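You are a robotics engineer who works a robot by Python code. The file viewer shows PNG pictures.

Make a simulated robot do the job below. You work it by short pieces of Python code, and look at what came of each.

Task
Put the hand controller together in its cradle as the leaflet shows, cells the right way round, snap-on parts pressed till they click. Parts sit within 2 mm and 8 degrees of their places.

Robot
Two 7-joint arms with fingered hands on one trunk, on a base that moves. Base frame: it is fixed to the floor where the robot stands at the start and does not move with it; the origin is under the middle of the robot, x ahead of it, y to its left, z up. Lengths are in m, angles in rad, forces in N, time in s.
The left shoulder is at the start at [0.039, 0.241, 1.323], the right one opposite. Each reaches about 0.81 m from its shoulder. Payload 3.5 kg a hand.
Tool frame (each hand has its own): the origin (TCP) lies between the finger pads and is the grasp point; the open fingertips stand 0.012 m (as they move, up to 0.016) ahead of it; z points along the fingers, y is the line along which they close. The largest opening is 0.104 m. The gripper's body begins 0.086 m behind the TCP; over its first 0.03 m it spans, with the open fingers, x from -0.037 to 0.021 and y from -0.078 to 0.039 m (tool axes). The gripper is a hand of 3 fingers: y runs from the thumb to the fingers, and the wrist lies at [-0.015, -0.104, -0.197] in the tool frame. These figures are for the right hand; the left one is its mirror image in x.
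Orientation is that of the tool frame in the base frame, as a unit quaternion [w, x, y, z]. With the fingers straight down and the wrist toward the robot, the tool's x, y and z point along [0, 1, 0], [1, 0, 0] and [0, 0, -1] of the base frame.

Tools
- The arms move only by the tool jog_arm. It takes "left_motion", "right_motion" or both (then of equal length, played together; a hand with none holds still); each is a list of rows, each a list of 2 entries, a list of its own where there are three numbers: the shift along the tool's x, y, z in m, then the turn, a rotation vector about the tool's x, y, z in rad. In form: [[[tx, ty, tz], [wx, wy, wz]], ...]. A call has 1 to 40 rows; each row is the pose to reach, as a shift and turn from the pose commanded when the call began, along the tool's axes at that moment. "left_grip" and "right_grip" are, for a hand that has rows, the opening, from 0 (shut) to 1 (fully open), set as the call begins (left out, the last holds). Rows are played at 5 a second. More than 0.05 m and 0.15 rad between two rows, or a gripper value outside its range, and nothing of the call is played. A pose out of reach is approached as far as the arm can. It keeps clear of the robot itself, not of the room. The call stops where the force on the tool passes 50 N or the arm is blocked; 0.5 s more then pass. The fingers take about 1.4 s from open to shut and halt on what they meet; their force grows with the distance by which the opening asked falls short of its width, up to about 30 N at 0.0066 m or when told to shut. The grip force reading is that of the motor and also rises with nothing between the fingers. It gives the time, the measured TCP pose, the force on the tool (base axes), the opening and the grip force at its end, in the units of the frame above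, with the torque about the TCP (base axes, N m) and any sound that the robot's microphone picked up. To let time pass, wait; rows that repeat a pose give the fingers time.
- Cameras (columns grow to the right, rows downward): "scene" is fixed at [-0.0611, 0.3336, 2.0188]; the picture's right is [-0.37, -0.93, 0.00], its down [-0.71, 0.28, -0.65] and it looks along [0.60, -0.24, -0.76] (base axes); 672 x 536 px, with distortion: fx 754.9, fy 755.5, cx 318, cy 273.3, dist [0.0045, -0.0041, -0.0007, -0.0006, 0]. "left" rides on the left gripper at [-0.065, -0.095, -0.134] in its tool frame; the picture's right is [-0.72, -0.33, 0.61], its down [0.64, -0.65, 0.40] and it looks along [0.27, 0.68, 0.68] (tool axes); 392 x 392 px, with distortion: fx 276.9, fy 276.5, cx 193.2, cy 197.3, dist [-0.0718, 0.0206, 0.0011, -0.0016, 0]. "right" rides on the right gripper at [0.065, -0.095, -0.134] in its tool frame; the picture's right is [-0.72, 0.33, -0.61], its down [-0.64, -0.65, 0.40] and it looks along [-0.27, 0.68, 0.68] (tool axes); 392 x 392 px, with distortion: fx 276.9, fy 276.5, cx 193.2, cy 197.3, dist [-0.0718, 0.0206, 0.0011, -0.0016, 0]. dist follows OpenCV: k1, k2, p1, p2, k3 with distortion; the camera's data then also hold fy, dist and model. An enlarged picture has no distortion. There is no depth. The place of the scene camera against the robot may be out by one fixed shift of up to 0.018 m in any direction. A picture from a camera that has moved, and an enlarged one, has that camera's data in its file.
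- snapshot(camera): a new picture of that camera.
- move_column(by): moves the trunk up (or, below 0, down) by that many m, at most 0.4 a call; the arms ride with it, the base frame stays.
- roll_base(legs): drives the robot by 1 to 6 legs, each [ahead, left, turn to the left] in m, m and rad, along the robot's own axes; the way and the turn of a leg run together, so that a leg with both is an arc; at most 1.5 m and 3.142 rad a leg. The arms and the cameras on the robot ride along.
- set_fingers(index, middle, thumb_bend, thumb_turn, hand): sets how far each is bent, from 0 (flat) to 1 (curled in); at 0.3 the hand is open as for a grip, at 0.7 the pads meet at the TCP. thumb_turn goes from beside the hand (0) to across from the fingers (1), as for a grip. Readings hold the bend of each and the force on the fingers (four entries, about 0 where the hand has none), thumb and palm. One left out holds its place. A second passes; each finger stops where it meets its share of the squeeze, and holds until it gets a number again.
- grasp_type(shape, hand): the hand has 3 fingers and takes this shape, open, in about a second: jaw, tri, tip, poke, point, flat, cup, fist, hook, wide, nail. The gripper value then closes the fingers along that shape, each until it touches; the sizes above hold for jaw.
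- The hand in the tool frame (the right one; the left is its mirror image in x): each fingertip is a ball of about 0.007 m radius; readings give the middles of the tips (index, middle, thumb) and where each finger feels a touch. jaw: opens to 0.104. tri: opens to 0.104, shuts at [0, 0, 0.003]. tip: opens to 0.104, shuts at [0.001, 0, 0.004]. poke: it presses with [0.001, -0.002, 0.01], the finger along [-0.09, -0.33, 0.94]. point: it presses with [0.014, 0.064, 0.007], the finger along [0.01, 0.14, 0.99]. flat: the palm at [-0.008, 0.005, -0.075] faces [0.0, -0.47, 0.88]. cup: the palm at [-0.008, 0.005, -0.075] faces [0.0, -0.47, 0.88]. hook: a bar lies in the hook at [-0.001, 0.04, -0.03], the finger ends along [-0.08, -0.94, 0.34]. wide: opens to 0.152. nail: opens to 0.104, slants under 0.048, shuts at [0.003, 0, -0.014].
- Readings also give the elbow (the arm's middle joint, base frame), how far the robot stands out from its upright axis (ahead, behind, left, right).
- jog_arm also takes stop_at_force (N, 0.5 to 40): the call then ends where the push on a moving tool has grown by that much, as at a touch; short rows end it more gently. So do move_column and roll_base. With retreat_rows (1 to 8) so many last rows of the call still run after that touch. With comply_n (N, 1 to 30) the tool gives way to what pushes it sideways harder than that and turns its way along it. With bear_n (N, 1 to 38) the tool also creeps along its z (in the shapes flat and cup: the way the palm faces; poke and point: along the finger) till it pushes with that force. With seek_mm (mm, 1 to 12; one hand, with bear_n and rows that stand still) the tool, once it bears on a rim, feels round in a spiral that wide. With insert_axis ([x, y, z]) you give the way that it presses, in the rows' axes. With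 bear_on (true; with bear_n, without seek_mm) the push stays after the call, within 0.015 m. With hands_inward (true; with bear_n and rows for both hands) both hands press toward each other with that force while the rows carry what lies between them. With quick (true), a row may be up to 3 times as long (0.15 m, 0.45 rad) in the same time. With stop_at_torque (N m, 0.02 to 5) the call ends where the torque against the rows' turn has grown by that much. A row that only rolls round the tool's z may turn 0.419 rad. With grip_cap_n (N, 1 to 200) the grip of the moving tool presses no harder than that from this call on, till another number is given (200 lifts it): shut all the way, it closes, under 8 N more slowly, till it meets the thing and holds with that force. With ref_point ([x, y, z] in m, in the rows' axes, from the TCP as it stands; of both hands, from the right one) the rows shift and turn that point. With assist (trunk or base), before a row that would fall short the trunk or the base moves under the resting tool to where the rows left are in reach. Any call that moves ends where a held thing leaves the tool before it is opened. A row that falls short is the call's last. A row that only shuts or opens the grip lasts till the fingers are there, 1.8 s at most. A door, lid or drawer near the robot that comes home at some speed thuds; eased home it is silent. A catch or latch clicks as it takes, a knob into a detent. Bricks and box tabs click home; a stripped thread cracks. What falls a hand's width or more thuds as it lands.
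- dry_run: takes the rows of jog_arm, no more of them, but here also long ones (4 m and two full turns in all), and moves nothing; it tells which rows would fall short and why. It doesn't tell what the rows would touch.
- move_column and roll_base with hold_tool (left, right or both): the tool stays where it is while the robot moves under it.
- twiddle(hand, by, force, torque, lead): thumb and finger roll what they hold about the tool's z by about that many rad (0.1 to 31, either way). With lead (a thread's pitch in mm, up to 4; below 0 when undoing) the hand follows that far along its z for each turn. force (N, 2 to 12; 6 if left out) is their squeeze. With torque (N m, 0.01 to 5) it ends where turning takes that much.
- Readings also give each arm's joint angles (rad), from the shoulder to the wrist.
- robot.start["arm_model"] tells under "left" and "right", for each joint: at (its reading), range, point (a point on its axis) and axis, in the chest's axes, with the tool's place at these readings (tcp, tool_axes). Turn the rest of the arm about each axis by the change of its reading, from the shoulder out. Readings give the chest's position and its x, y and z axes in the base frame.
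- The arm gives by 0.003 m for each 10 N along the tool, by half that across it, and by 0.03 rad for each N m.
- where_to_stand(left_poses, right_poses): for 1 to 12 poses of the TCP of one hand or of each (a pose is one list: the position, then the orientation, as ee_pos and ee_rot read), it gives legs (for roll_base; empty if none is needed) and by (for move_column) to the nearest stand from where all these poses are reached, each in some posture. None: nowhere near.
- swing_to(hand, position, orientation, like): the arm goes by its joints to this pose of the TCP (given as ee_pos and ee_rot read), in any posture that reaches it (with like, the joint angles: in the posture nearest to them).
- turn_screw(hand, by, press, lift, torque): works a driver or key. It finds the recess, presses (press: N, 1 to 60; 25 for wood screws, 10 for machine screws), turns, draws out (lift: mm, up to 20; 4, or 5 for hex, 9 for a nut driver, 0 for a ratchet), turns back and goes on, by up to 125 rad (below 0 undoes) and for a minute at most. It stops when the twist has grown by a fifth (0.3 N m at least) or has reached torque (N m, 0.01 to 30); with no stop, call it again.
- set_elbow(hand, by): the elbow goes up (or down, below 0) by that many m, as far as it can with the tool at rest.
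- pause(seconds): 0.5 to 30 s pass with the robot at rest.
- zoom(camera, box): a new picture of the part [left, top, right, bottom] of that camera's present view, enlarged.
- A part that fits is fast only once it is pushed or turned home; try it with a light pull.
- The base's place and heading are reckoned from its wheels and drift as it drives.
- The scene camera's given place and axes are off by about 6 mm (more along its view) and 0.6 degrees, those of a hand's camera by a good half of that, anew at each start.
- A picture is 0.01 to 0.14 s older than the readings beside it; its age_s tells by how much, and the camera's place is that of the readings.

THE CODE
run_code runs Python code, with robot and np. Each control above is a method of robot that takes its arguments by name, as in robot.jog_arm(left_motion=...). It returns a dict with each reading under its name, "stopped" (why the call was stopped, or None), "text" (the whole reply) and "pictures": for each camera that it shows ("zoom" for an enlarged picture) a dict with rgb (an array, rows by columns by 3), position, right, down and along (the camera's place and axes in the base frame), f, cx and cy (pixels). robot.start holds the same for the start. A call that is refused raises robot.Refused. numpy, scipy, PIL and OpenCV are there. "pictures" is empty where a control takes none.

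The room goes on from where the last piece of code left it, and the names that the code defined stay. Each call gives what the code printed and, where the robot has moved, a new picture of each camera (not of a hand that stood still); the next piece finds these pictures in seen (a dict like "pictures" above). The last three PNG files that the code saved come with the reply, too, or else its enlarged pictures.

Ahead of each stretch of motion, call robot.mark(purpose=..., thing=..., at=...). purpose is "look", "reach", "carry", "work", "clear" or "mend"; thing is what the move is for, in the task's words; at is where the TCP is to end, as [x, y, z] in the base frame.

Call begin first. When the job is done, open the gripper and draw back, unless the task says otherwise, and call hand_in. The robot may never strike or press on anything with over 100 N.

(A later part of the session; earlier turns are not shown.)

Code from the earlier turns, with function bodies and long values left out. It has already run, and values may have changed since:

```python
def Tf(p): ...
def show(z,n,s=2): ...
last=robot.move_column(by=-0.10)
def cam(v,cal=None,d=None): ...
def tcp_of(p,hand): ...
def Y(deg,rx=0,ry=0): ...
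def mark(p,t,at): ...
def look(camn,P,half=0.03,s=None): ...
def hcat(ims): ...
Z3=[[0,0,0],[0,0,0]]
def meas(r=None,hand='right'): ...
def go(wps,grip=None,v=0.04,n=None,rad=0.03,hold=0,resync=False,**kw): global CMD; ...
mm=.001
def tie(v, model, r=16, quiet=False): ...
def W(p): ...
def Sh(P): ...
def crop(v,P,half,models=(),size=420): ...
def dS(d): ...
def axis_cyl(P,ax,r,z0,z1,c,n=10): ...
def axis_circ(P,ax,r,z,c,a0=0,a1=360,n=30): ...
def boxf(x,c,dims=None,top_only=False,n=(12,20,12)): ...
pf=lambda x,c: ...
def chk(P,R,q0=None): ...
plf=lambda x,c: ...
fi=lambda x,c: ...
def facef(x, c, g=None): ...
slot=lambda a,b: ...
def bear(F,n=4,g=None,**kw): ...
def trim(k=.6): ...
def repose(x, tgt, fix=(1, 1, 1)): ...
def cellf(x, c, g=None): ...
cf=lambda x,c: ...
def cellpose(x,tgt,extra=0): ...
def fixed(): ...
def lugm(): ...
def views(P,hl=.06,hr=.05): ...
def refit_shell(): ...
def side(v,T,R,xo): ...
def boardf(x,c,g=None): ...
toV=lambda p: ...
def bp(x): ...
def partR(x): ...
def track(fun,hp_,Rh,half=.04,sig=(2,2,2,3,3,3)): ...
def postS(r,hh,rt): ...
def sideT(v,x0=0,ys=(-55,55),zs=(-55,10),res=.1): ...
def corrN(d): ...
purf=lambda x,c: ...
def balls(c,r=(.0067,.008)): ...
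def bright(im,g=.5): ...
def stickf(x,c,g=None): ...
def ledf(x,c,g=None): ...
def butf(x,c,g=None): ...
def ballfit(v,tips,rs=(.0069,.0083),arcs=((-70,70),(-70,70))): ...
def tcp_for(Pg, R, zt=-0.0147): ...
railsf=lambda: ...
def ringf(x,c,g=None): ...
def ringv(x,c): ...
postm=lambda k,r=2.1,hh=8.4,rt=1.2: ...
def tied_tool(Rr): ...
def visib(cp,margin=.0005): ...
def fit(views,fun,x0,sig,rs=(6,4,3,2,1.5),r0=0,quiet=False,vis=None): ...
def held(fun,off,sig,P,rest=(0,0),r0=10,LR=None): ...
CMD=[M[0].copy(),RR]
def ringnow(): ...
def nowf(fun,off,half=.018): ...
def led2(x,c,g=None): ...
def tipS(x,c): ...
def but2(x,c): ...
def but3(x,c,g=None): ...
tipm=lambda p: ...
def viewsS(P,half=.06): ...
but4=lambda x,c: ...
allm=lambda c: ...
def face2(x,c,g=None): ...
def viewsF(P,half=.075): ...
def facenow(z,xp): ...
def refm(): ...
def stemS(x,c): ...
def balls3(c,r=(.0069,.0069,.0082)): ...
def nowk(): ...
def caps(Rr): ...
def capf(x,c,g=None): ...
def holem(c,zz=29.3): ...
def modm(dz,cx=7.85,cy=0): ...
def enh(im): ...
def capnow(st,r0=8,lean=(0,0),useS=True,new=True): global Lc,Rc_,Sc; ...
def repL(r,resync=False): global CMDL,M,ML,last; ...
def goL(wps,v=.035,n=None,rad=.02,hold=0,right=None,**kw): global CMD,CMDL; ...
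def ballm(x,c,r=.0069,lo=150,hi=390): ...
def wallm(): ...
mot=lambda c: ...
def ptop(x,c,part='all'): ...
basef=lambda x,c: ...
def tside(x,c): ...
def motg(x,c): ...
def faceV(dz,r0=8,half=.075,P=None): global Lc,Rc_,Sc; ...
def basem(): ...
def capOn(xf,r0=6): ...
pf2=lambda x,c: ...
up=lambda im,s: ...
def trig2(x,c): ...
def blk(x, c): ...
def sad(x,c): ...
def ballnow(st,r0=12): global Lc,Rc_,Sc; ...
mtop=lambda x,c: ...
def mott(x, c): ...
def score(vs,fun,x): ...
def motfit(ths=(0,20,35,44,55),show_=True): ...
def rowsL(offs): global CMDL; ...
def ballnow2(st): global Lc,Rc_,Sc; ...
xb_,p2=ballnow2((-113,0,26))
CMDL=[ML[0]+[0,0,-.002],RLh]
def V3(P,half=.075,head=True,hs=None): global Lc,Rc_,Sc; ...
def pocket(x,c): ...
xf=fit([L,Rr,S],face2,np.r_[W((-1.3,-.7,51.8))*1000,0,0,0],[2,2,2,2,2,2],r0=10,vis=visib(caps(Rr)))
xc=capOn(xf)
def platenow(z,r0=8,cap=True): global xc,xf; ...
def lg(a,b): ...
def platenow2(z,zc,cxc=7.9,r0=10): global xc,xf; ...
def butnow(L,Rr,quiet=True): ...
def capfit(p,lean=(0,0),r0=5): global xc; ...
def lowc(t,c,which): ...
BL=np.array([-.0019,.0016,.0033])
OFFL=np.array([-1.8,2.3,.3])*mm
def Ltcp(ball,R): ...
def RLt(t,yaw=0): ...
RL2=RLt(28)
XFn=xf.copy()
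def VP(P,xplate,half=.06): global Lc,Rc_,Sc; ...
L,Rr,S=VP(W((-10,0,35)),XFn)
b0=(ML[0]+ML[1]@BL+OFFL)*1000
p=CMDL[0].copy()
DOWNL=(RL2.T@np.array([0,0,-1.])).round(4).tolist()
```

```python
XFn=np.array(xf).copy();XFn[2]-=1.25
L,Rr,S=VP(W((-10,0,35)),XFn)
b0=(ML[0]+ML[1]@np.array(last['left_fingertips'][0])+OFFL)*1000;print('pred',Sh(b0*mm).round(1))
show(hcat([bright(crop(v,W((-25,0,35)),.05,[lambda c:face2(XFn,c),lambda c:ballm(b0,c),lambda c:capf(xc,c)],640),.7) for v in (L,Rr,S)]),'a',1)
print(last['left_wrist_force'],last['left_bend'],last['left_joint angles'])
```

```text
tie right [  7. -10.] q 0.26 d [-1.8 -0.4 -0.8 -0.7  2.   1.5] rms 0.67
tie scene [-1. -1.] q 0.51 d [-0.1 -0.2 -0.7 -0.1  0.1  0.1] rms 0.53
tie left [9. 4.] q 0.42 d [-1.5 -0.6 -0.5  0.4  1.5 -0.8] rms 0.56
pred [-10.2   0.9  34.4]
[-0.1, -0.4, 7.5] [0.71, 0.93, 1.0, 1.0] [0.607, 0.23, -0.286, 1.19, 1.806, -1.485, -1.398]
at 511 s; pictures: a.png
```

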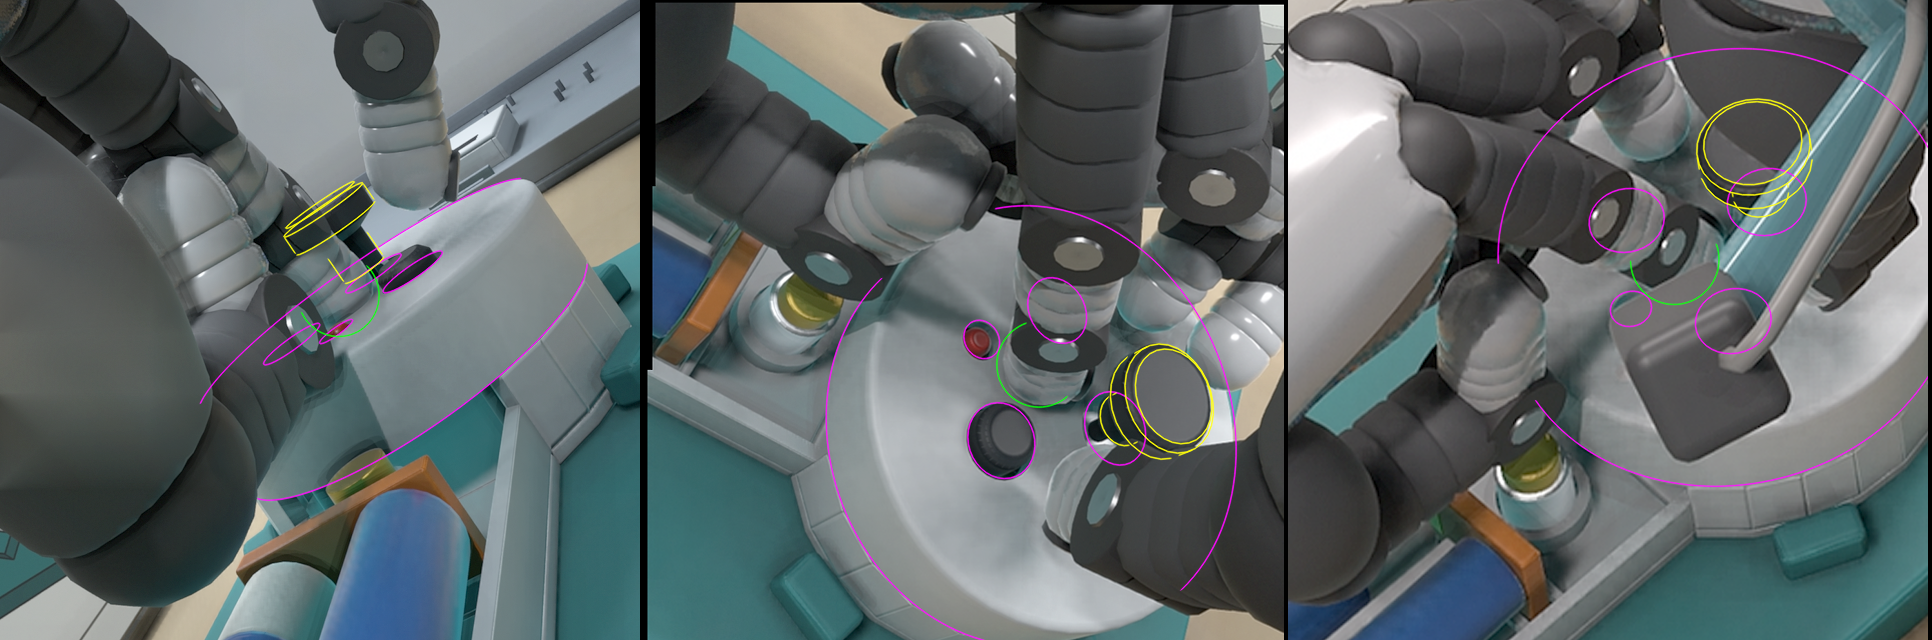

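```python
mark('mend','face plate (hold it down)',ML[0]+[0,0,-.004])
r=repL(robot.jog_arm(left_motion=[Z3]*6,bear_n=24,insert_axis=DOWNL,bear_on=True));CMDL[0]=ML[0].copy()
print(last['left_wrist_force'],last['left_bend'])
mark('mend','thumb cap (pull it off the stem)',M[0]+[0,0,.015])
go([(CMD[0],CMD[1])],grip=0,n=2,hold=2,grip_cap_n=22)
print('L',np.round(Tf(last['left_wrist_force']),1),last['left_finger forces'])
L,Rr,S=VP(W((-10,0,35)),XFn)
show(hcat([bright(crop(v,W((-5,0,38)),.036,[lambda c:face2(XFn,c),lambda c:capf(xc,c)],640),.7) for v in (L,Rr,S)]),'a',1)
```

```text
t 512.6 L meas [678.7, -55.4, 906.8] [-86.3, -48.2, -6.8] cmd [678.7, -56.0, 908.4] F [-2.6, 3.3, 20.1] [23.7, 0.0, 0.0, 0.1, 0.0, 0.1] | R [673.8, -74.5, 921.1] [0.5, 0.4, -0.5]
   tips [[-2.8, 3.3, 4.1], [8.7, -3.6, -46.6], [-6.1, -3.7, -40.7]] touch [[-1.0, 2.1, 7.3], None, None]
[-3.8, 1.2, 23.0] [0.7, 0.93, 1.0, 1.0]
t 514.7 meas [674.1, -74.7, 921.1] [-7.1, -0.9, 0.2] cmd [674.9, -74.8, 920.9] F [0.3, -0.9, 0.3] open 0.0073 grip 15.7 [9.5, 9.3, 0.0, 0.1, 12.0, 0.0]
   tips [[6.2, 7.5, 4.1], [-11.1, 12.4, 3.5], [0.2, -11.4, 1.7]] touch [[2.7, 4.1, 4.5], [-9.7, 8.8, 3.5], [-1.6, -7.2, 1.7]] q [1.5, 0.09, -1.74, 1.74, 0.74, -1.65, 1.93]
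L [-3.1  1.9 23.4] [24.0, 0.0, 0.0, 0.1, 0.0, 0.0]
tie right [ 6. -4.] q 0.28 d [ 0.2 -1.1 -0.3 -1.7  1.   2.7] rms 0.68
tie scene [-1. -1.] q 0.49 d [-0.2 -0.1 -0.6 -0.1  0.1  0.2] rms 0.56
tie left [11.  2.] q 0.40 d [-1.1 -0.5  0.2 -0.8  0.5 -0.6] rms 0.61
at 515 s; pictures: scene, right, a.png
```

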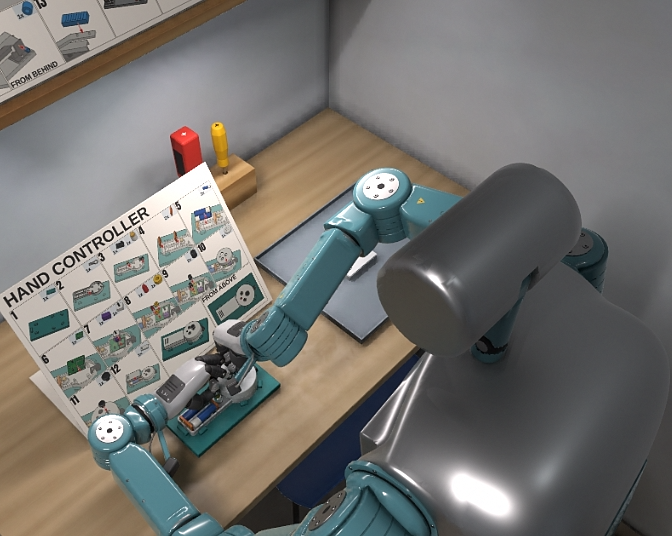

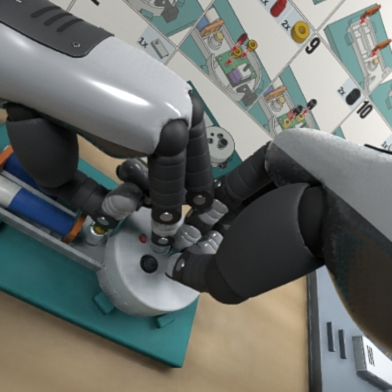

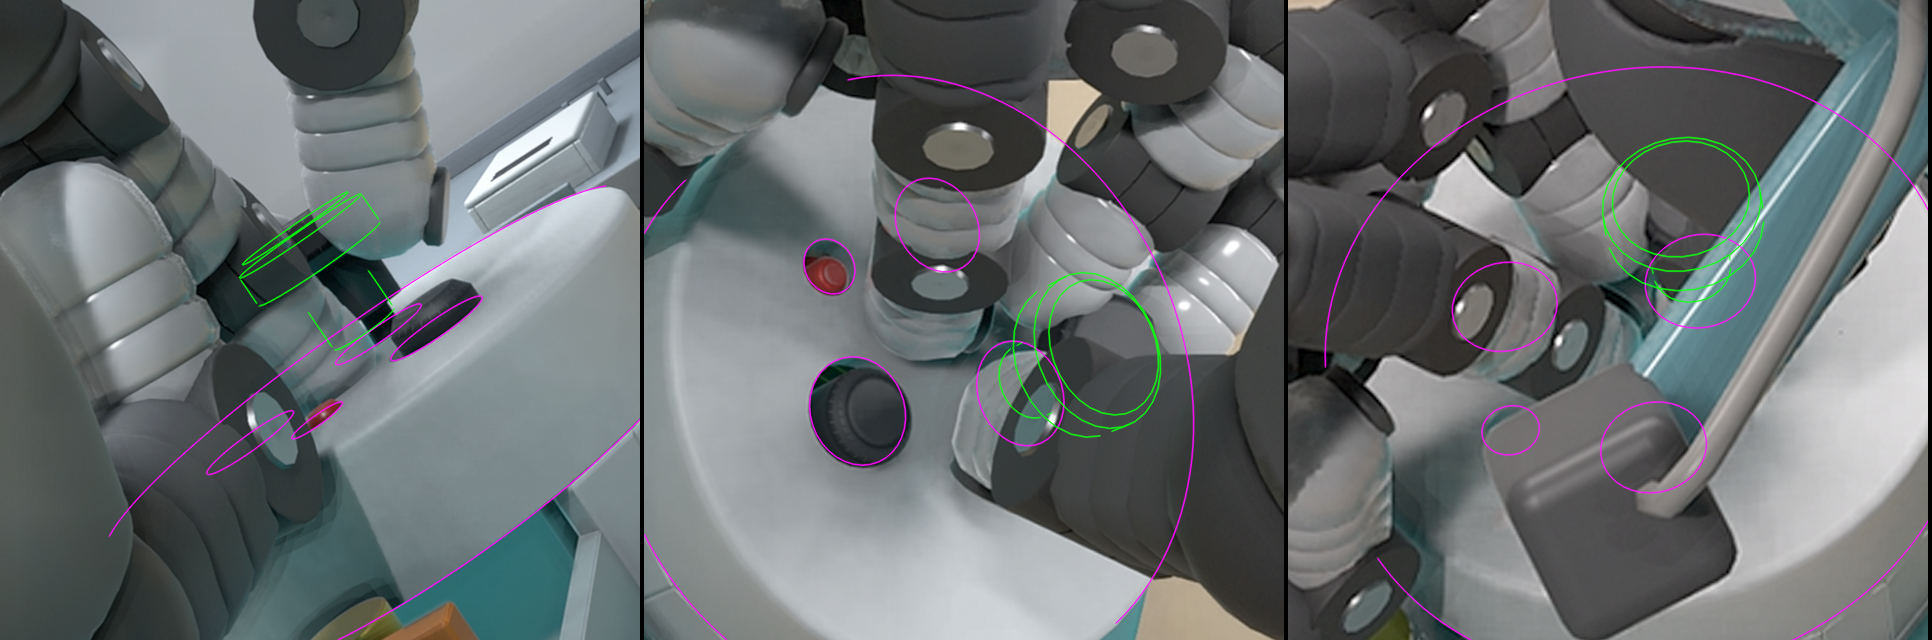

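```python
go([(CMD[0]+[0,-.0002,.0062],CMD[1])],n=6,hold=2)
print('L',np.round(Tf(last['left_wrist_force']),1),last['left_finger forces'])
```

```text
t 517.3 meas [673.4, -75.4, 926.3] [-7.1, -0.9, 0.2] cmd [674.9, -75.0, 927.1] F [0.3, -2.2, -0.9] open 0.006 grip 22.0 [9.0, 12.8, 0.0, 0.0, 18.4, 0.0]
   tips [[6.0, 5.0, 2.8], [-11.1, 12.4, 3.5], [1.1, -11.4, 2.2]] touch [[1.5, 3.0, 2.5], [-10.3, 8.4, 3.8], [-1.2, -7.9, 3.2]] q [1.51, 0.09, -1.73, 1.75, 0.75, -1.66, 1.92]
   >> heard: pop
L [-1.8  2.4 23.3] [23.1, 0.0, 0.0, 0.0, 0.1, 0.0]
at 517 s; pictures: scene, right
```

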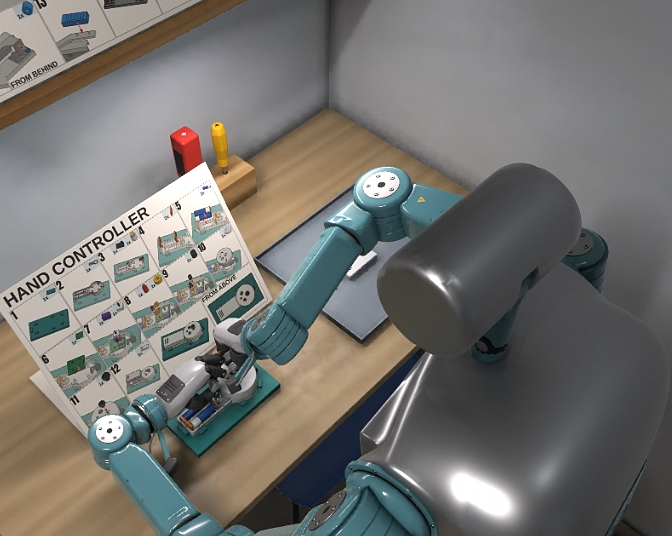

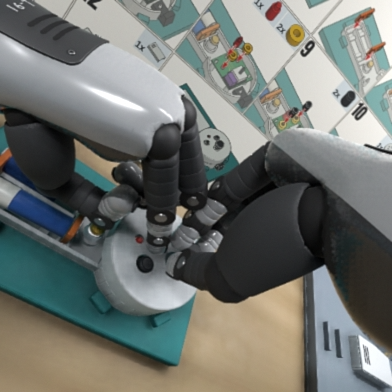

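```python
L,Rr,S=VP(W((-10,0,35)),XFn)
show(hcat([bright(crop(v,W((3,0,40)),.028,[lambda c:face2(XFn,c)],640),.6) for v in (L,Rr,S)]),'a',1)
print(last['right_wrist_torque'])
```

```text
tie right [ 9. -7.] q 0.25 d [-0.4 -0.2 -0.7 -1.8  1.4  3.8] rms 0.75
tie scene [-2. -1.] q 0.48 d [-0.5 -0.2 -0.6 -0.1  0.1  0.2] rms 0.65
tie left [ 7. -1.] q 0.43 d [-1.1 -0.7  0.4 -0.   1.  -0.6] rms 0.52
[0.03, 0.02, -0.06]
at 517 s; pictures: a.png
```

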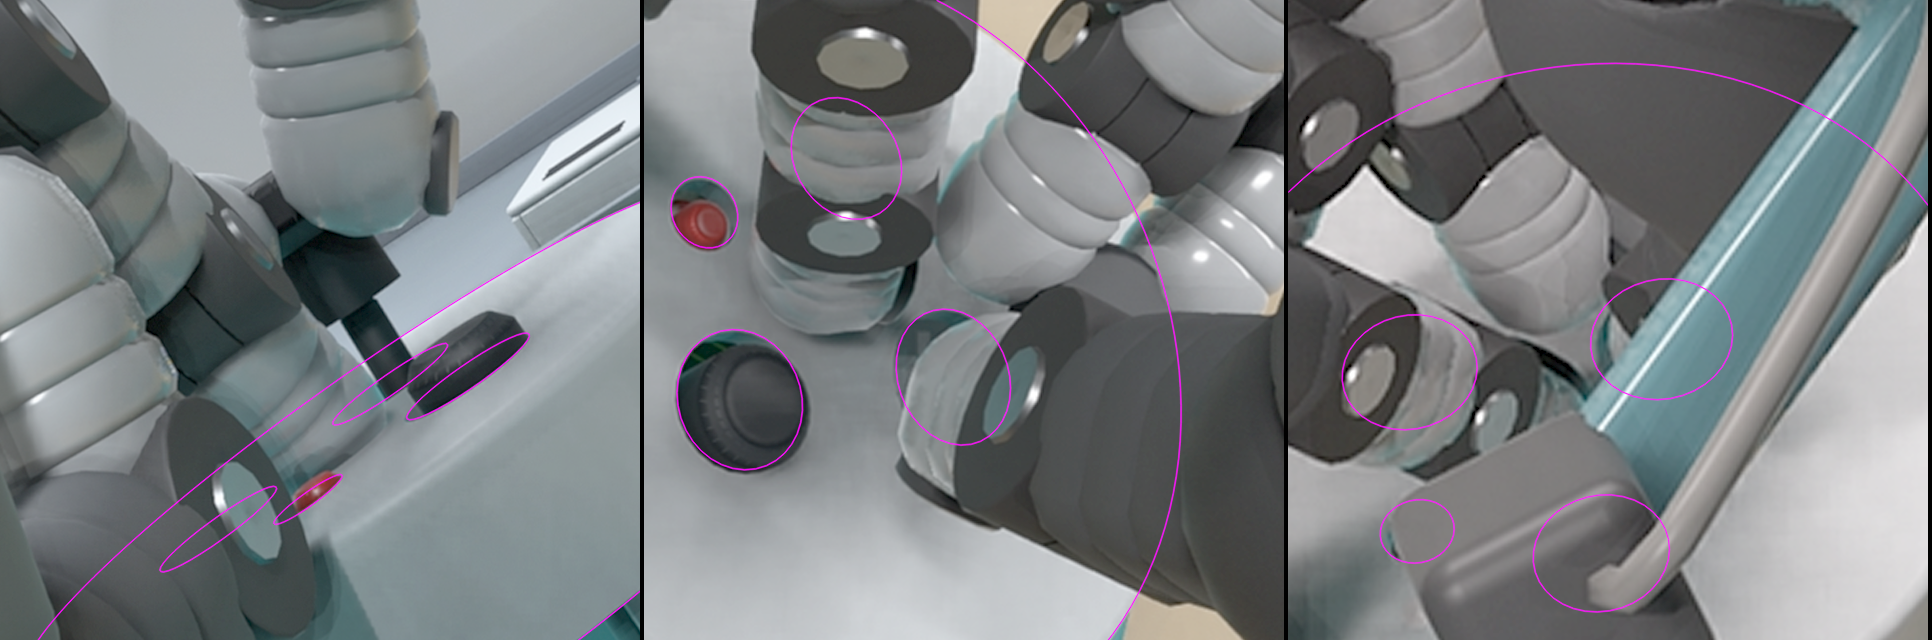

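```python
go([(CMD[0]+[0,-.0003,.003],CMD[1]),(CMD[0]+[0,-.002,.007],CMD[1])],grip=0,n=5,rad=.001,hold=1,grip_cap_n=7)
print('L',np.round(Tf(last['left_wrist_force']),1),last['left_finger forces'])
L,Rr,S=VP(W((-10,0,35)),XFn)
show(hcat([bright(crop(v,W((3,0,42)),.028,[lambda c:face2(XFn,c)],640),.6) for v in (L,Rr,S)]),'a',1)
```

```text
t 519.3 meas [675.6, -76.9, 932.9] [-7.0, -1.0, 0.1] cmd [674.9, -77.0, 934.1] F [-0.1, 0.4, -0.5] open 0.0065 grip 7.1 [3.5, 7.0, 0.0, 0.0, 6.9, 0.0]
   tips [[7.0, 6.7, 3.9], [-11.1, 12.4, 3.5], [0.1, -11.7, 3.9]] touch [[1.9, 4.2, 3.3], [-10.1, 8.8, 4.2], [-1.5, -7.2, 3.2]] q [1.52, 0.1, -1.72, 1.76, 0.76, -1.67, 1.91]
L [-2.5  0.6 23.9] [24.1, 0.1, 0.0, 0.0, 0.0, 0.0]
tie right [ 8. -8.] q 0.27 d [-0.3 -0.1 -0.1 -1.8  1.4  3.8] rms 0.72
tie scene [-1. -1.] q 0.49 d [-0.5 -0.2 -0.5 -0.1  0.1  0.2] rms 0.64
tie left [9. 0.] q 0.42 d [-1.1 -0.7  0.3 -0.1  1.1 -0.7] rms 0.56
at 519 s; pictures: scene, right, a.png
```

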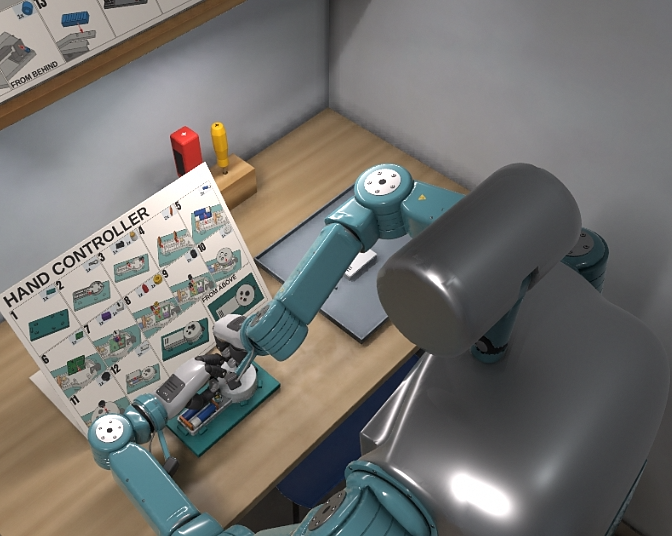

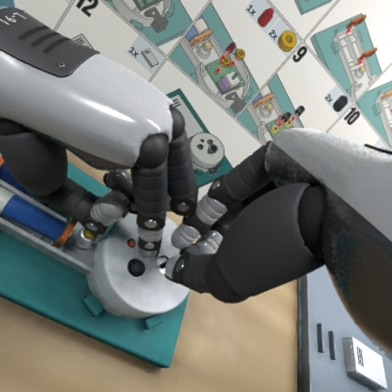

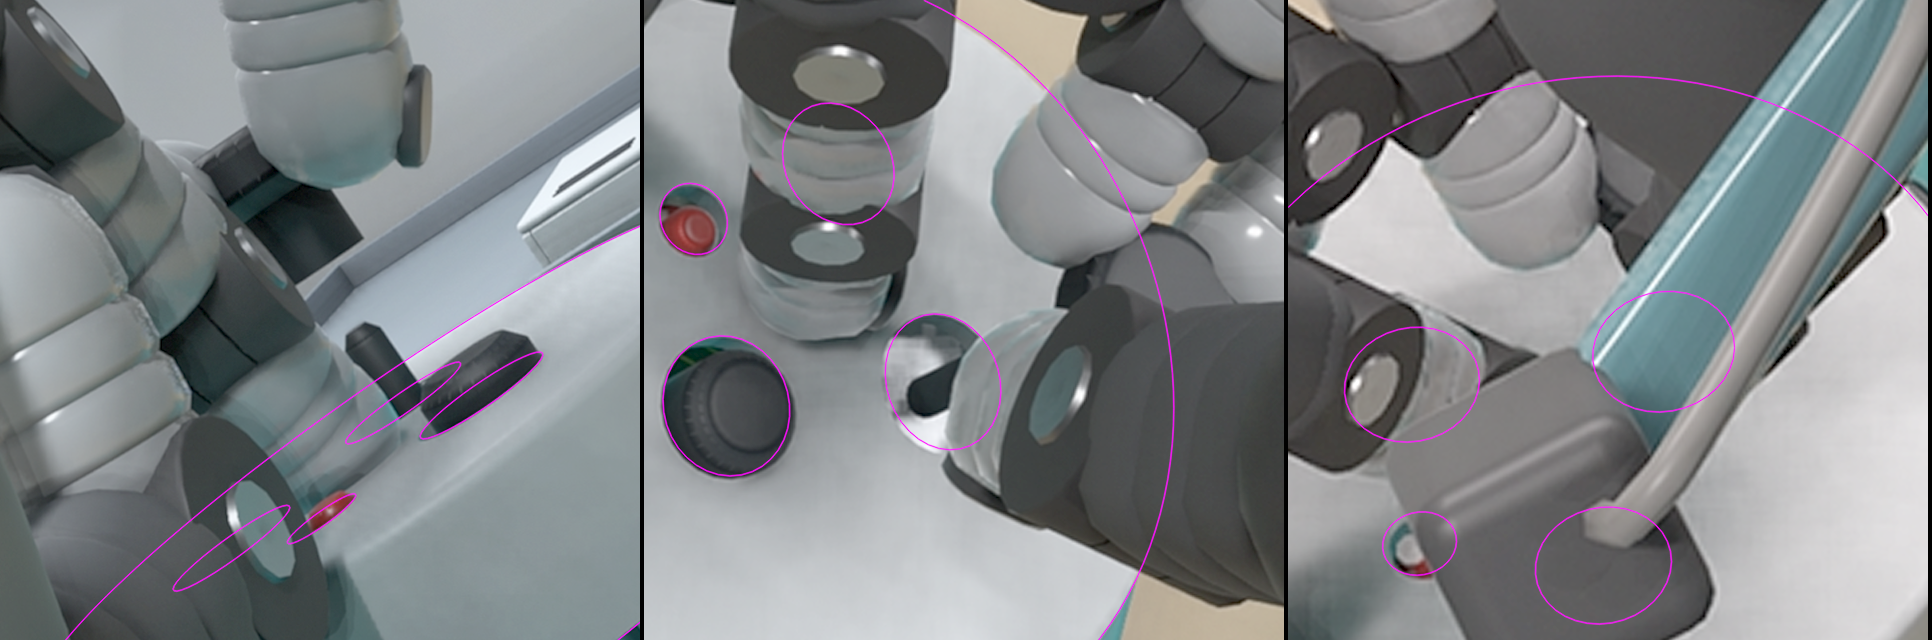

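```python
p=CMDL[0].copy();pr=CMD[0].copy()
mark('reach','stick module (bare stem)',Ltcp((8,0,46),RL2))
goL([(p+dS((0,0,13)),RL2),(p+dS((4,-.3,20)),RL2),(p+dS((14,-.6,22)),RL2)],n=7,rad=.005,hold=1,right=[(pr+dS((12,0,2)),CMD[1]),(pr+dS((32,0,3)),Y(-3,-.9))])
L,Rr,S=VP(W((-5,0,35)),XFn)
b0=(ML[0]+ML[1]@np.array(last['left_fingertips'][0])+OFFL)*1000;print('pred',Sh(b0*mm).round(1))
show(hcat([bright(crop(v,W((3,0,42)),.036,[lambda c:face2(XFn,c),lambda c:ballm(b0,c)],640),.6) for v in (L,Rr,S)]),'a',1)
```

```text
t 522.1 L meas [676.8, -70.7, 915.3] [-86.0, -47.0, -7.3] cmd [678.2, -69.4, 928.8] F [-0.4, 0.6, 0.2] [1.0, 0.0, 0.1, 0.1, 0.0, 0.1] | R [675.3, -108.9, 936.5] [-0.0, -0.3, -0.3]
   tips [[-3.0, -1.6, 3.4], [8.9, -3.9, -47.0], [-6.1, -3.7, -40.7]] touch [[-2.3, 1.6, 10.1], None, None]
tie right [ 8. -2.] q 0.35 d [-0.4  0.1 -1.  -2.3  1.2  4.3] rms 0.63
tie scene [-1. -2.] q 0.61 d [-0.8  0.2  0.1 -0.2  0.1  0.3] rms 0.63
tie left [11. -2.] q 0.56 d [-1.7  1.   0.  -1.3  0.5 -0.7] rms 0.61
pred [ 1.5 -2.5 38.9]
at 522 s; pictures: scene, right, left, a.png
```

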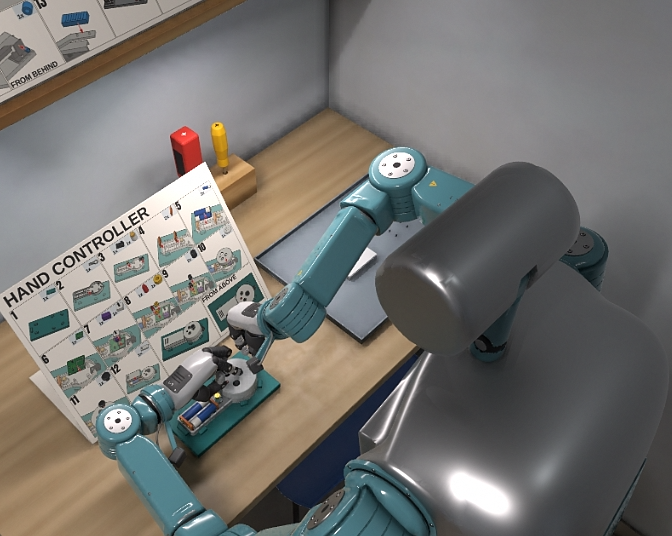

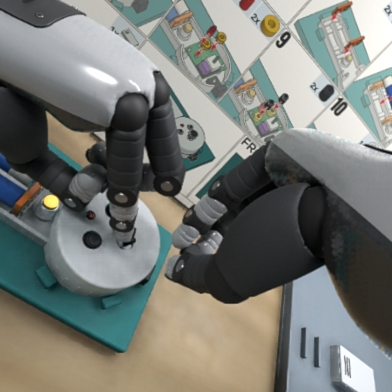

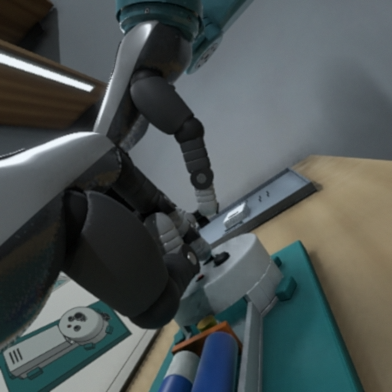

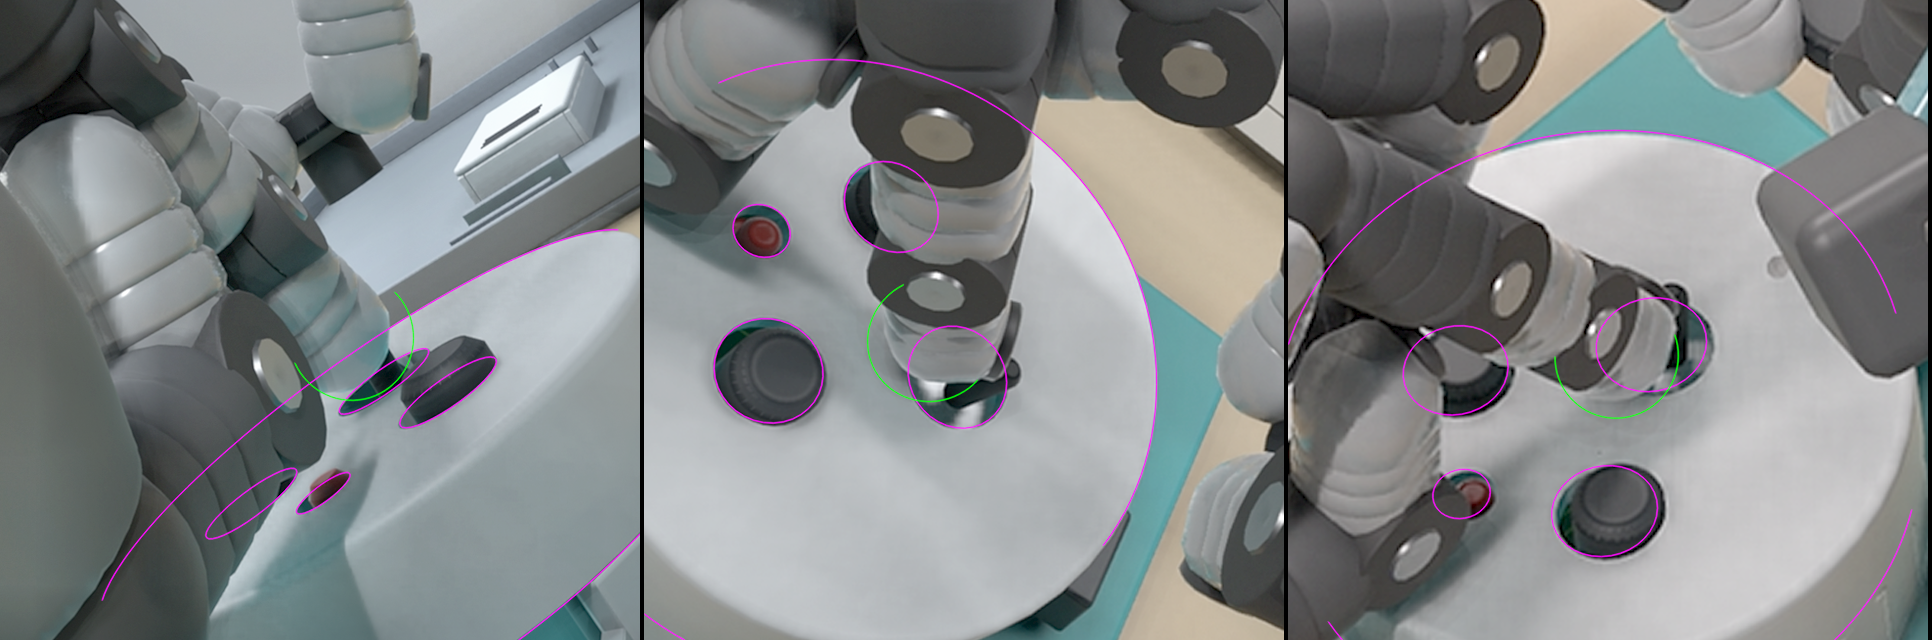

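```python
CMDL=[ML[0].copy(),RL2];p=CMDL[0].copy()
mark('mend','stick module (lift the fingertip off its stem)',p+dS((-1,0,10)))
goL([(p+dS((-3,0.5,2)),RL2),(p+dS((-3,0.5,8)),RL2),(p+dS((-1,0.5,11)),RL2)],n=5,rad=.002,hold=1)
L,Rr,S=VP(W((-5,0,35)),XFn)
b0=(ML[0]+ML[1]@np.array(last['left_fingertips'][0])+OFFL)*1000;print('pred',Sh(b0*mm).round(1))
show(hcat([bright(crop(v,W((3,0,40)),.028,[lambda c:face2(XFn,c),lambda c:ballm(b0,c)],640),.6) for v in (L,Rr,S)]),'a',1)
```

```text
t 523.8 L meas [677.3, -69.9, 927.3] [-86.0, -47.0, -7.3] cmd [677.3, -69.7, 926.3] F [0.3, 0.3, 0.5] [0.0, 0.0, 0.1, 0.0, 0.1, 0.0] | R [675.6, -109.1, 936.4] [0.2, 0.6, -0.4]
   tips [[-1.8, 0.8, 3.0], [8.9, -3.9, -47.0], [-6.1, -3.7, -40.7]] touch []
tie right [ 7. -2.] q 0.48 d [-0.2  0.3 -1.4 -1.1  0.3  1. ] rms 0.68
tie scene [ 0. -1.] q 0.72 d [-0.4  0.2 -0.2 -0.2  0.1  0.3] rms 0.59
tie left [16. -3.] q 0.56 d [-0.9  1.   0.4 -1.   0.  -0.5] rms 0.54
pred [ 2.  -0.6 52.7]
at 524 s; pictures: scene, left, a.png
```

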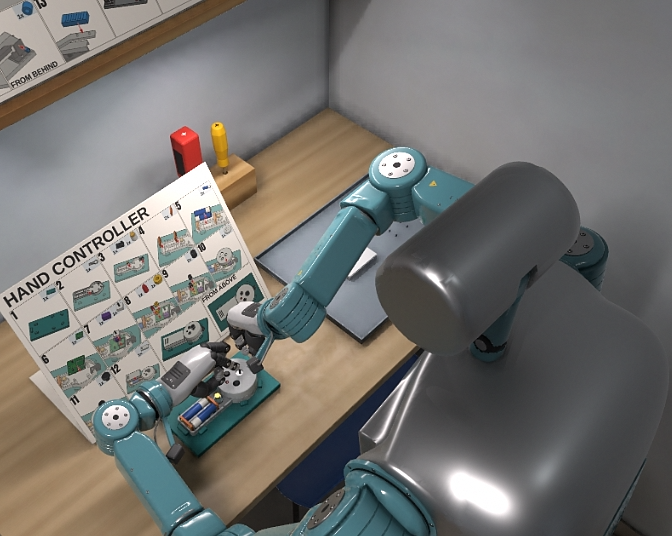

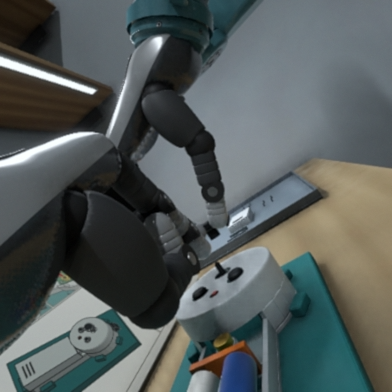

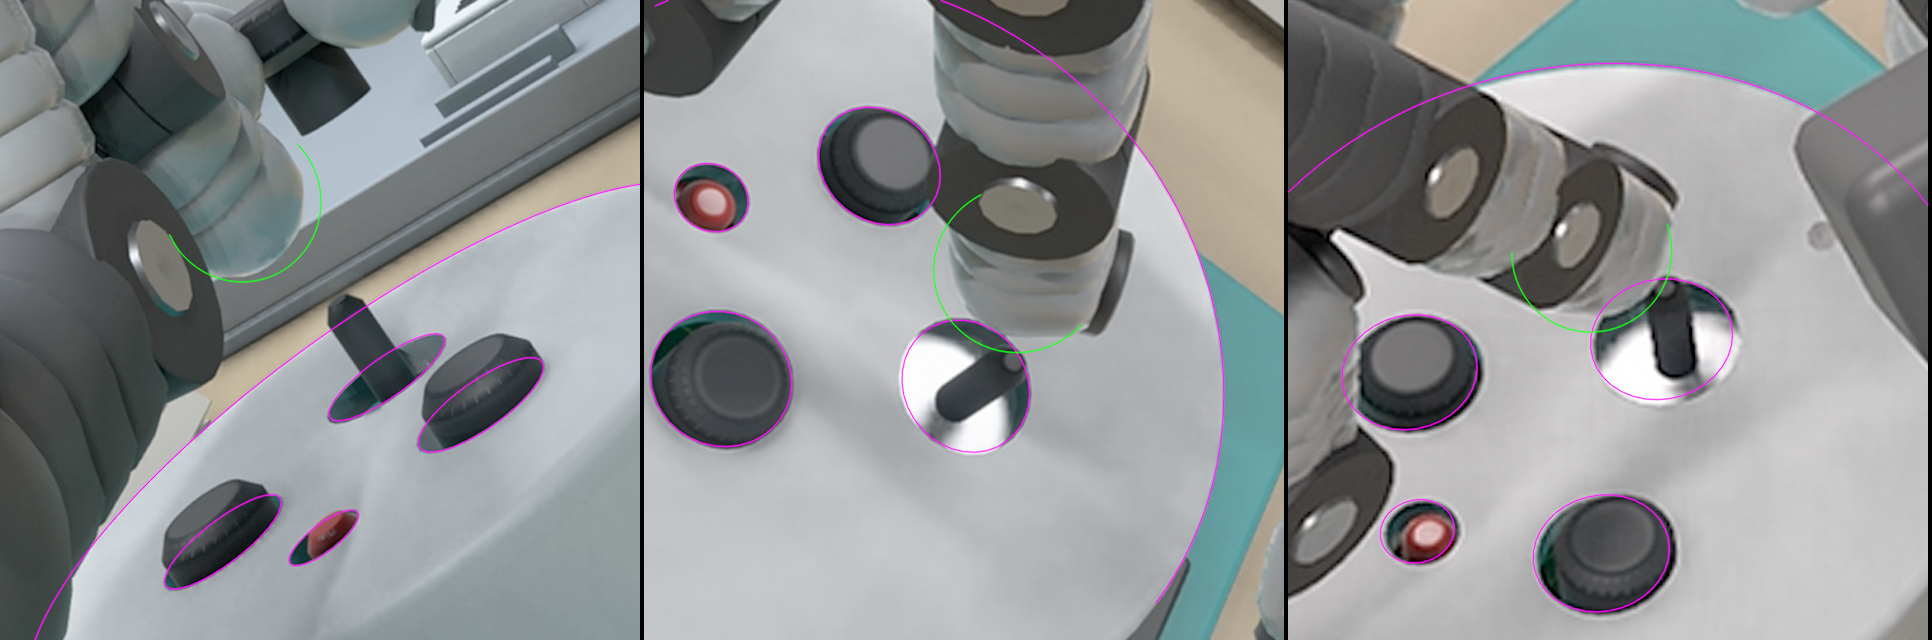

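```python
dSc=np.array([-.6,0,0,-.1,.1,.1])*mm
S['d']=dSc.copy()
xs3=fit([S],face2,np.r_[W((-.3,0,31.3))*1000,-1,0,0],[1.5,1.5,.05,2,.05,.05],r0=8);print('plate',Sh(xs3[:3]*mm).round(2))
XFn=xs3.copy()
def VP2(P,half=.06):
    global Lc,Rc_,Sc
    pm_=lambda v:face2(XFn,cam(v))
    Rr=look('right',P,half,5);T,R=tcp_of(Rr,'right');Rr['d']=np.r_[M[0]-T,0,0,0];tie(Rr,pm_(Rr),14);tie(Rr,pm_(Rr),4)
    S=look('scene',P+[0,.0,0],half+.01,6);S['d']=dSc.copy()
    L=look('left',P,half,6);T,R=tcp_of(L,'left');L['d']=np.r_[meas(last,'left')[0]-T,0,0,0]+np.array([-1.5,0,-.5,0,1,-1])*mm;tie(L,pm_(L),18);tie(L,pm_(L),4)
    Lc,Rc_,Sc=L,Rr,S;return L,Rr,S
L,Rr,S=VP2(W((0,0,35)))
def stemT(x,c):
    P=np.array(x[:3])*mm;ax=np.array([np.sin(np.radians(x[3])),np.sin(np.radians(x[4])),0]);ax[2]=np.sqrt(1-ax@ax)
    lo=-6.0 if c['cam']=='left' else -11.5
    o=axis_cyl(P,ax,1.92,lo,-1.9,c,n=16)+[axis_circ(P,ax,1.0,0,c,-180,180,20)]
    if c['cam']!='left': o+=[axis_circ(P,ax,1.92,-12,c,-80,80,14)]
    return o
xst2=fit([L,Rr,S],stemT,np.r_[W((9,0,39.3))*1000,0,0],[1.5,1.5,1.5,4,4],r0=8);print('stem top',Sh(xst2[:3]*mm).round(2))
o,fb=butnow(L,Rr)
show(hcat([bright(crop(v,W((6,0,40)),.02,[lambda c:face2(XFn,c),lambda c:stemT(xst2,c)],640),.6) for v in (L,Rr,S)]),'a',1)
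```

```text
fit [673.45 -67.94 904.9   -2.72   0.    -0.  ] +- [0.08 0.06 0.05 0.31 0.05 0.05] w [0.43]
plate [-0.38 -0.73 31.3 ]
tie right [10. -9.] q 0.66 d [-0.8 -0.2 -1.2  0.3  1.4 -1.6] rms 0.59
tie right [0. 0.] q 0.77 d [-0.8 -0.2 -1.2  0.3  1.4 -1.6] rms 0.58
tie left [10.  2.] q 0.68 d [-1.5  0.3  0.7  0.7  1.  -1.8] rms 0.62
tie left [0. 0.] q 0.77 d [-1.5  0.3  0.7  0.9  1.1 -1.7] rms 0.62
fit [673.24 -77.67 912.96   0.06  -0.62] +- [0.05 0.07 0.06 0.52 0.48] w [0.73, 0.78, 0.33]
stem top [ 9.35 -0.99 39.36]
buttons [[-9.35, -13.64, 21.84], [-8.94, 12.48, 21.87]] socket [ 8.85 -0.58 21.86]
at 524 s; pictures: a.png
```

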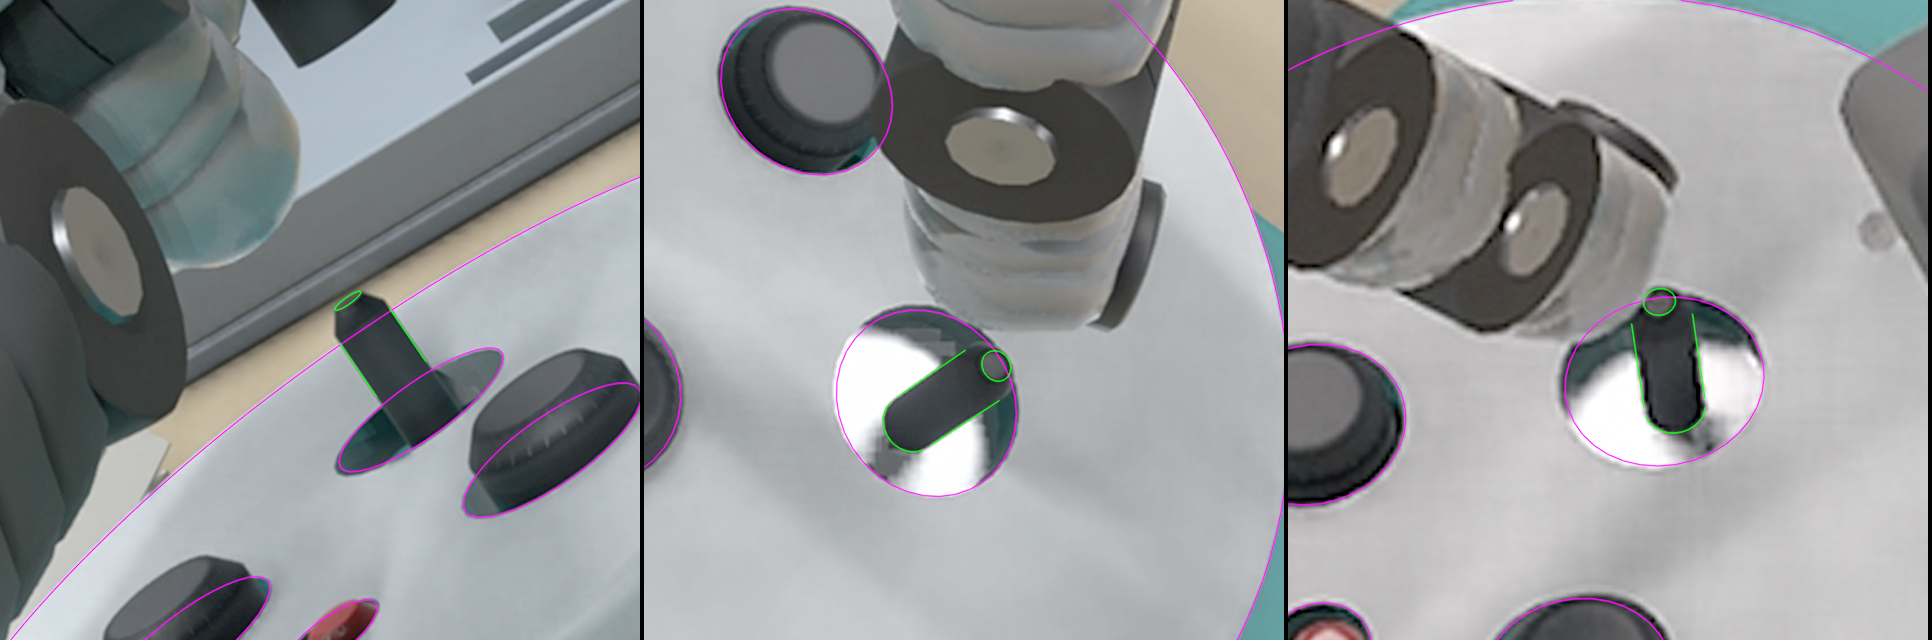

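```python
def ballv(x,c):
    lo,hi={'left':(200,360),'right':(170,300),'scene':(260,370)}[c['cam']]
    return ballm(x,c,r=x[3]*mm,lo=lo-20,hi=hi+20)
def tipnow(show_=True,dz=(0.7,1.2,.3)):
    global xb_
    b0=(ML[0]+ML[1]@np.array(last['left_fingertips'][0])+OFFL+dS(dz))*1000
    xb_=fit([Lc,Rc_,Sc],ballv,np.r_[b0,6.5],[1.5,1.5,1.5,.2],r0=8);print('pred',Sh(b0*mm).round(1),'ball',Sh(xb_[:3]*mm).round(2))
    if show_: show(hcat([bright(crop(v,xb_[:3]*mm+[0,0,-.005],.02,[lambda c:ballv(xb_,c),lambda c:stemT(xst2,c)],640),.6) for v in (Lc,Rc_,Sc)]),'a',1)
tipnow()
```

```text
fit [673.97 -71.3  926.94   6.68] +- [0.07 0.09 0.08 0.07] w [0.58, 0.26, 0.59]
pred [ 2.7  0.6 53. ] ball [ 2.99 -0.23 53.34]
at 524 s; pictures: a.png
```

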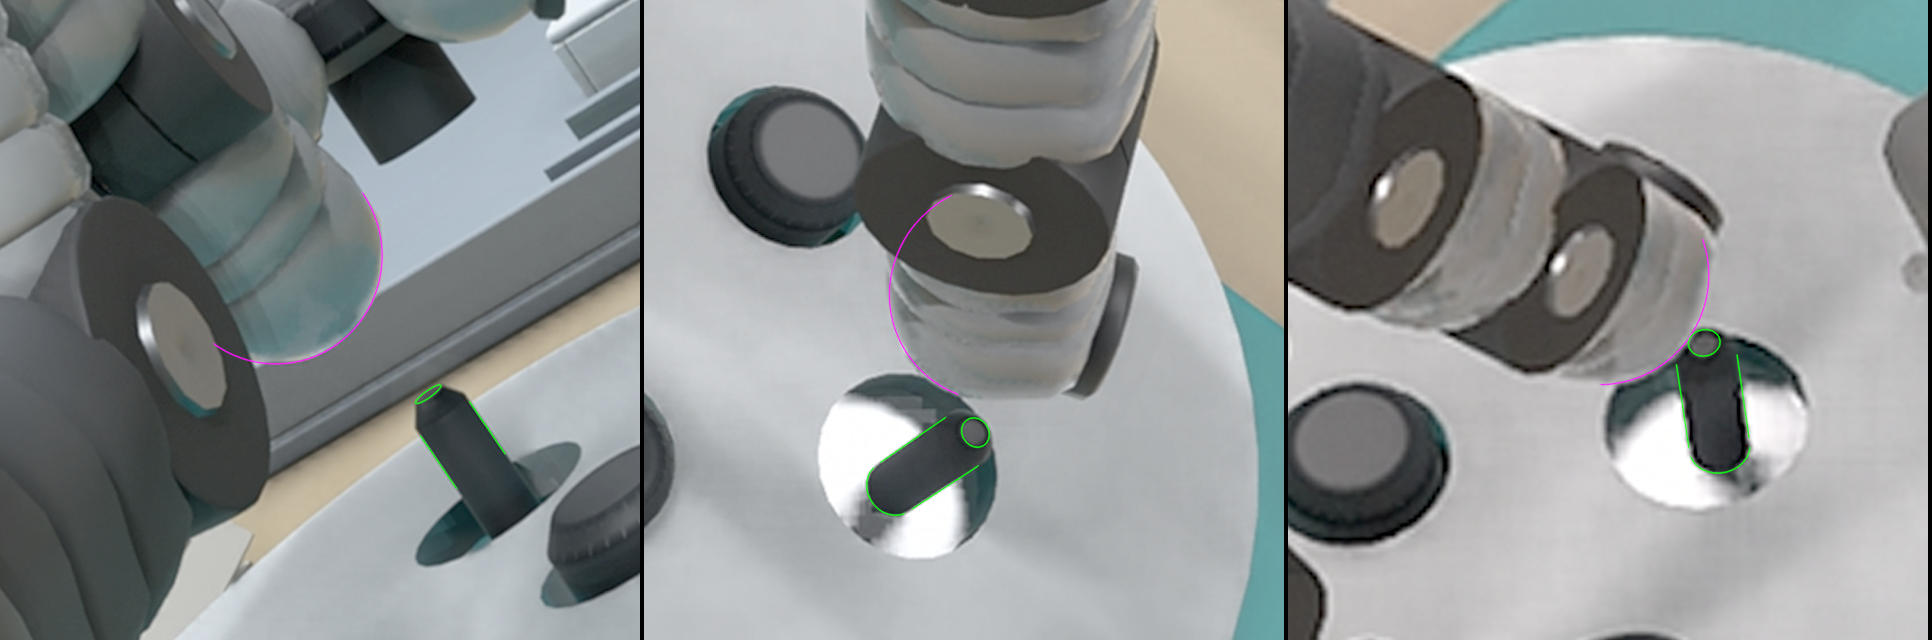

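```python
d=np.array([9.0,-0.95,47.6])-Sh(xb_[:3]*mm);p=CMDL[0].copy()
mark('reach','stick module (bare stem)',ML[0]+dS(d))
goL([(p+dS((d[0],d[1],d[2]*.45)),RL2),(p+dS(d),RL2)],n=5,rad=.002,hold=1)
VP2(W((0,0,35)));tipnow(dz=(1,.4,.6))
```

```text
t 525.1 L meas [676.8, -75.9, 922.8] [-86.0, -47.1, -7.3] cmd [676.6, -75.7, 920.6] F [0.0, 0.1, 0.0] [0.1, 0.0, 0.1, 0.0, 0.1, 0.0] | R [675.5, -109.1, 936.4] [0.5, 0.1, 0.0]
   tips [[-1.8, 0.8, 3.0], [8.9, -3.9, -47.0], [-6.1, -3.7, -40.7]] touch []
tie right [10. -8.] q 0.58 d [-0.8 -0.2 -1.1  0.6  1.1 -1.5] rms 0.62
tie right [0. 0.] q 0.67 d [-0.8 -0.2 -1.1  0.6  1.1 -1.5] rms 0.63
tie left [ 4. -5.] q 0.68 d [-1.6 -0.5 -0.8  1.8  1.  -1.9] rms 0.57
tie left [0. 0.] q 0.71 d [-1.6 -0.5 -0.8  1.9  0.8 -1.8] rms 0.57
fit [672.78 -77.45 921.16   6.21] +- [0.06 0.08 0.09 0.07] w [0.55, 0.52, 0.54]
pred [ 9.1 -0.7 48.9] ball [ 9.13 -1.45 47.56]
at 525 s; pictures: scene, left, a.png
```

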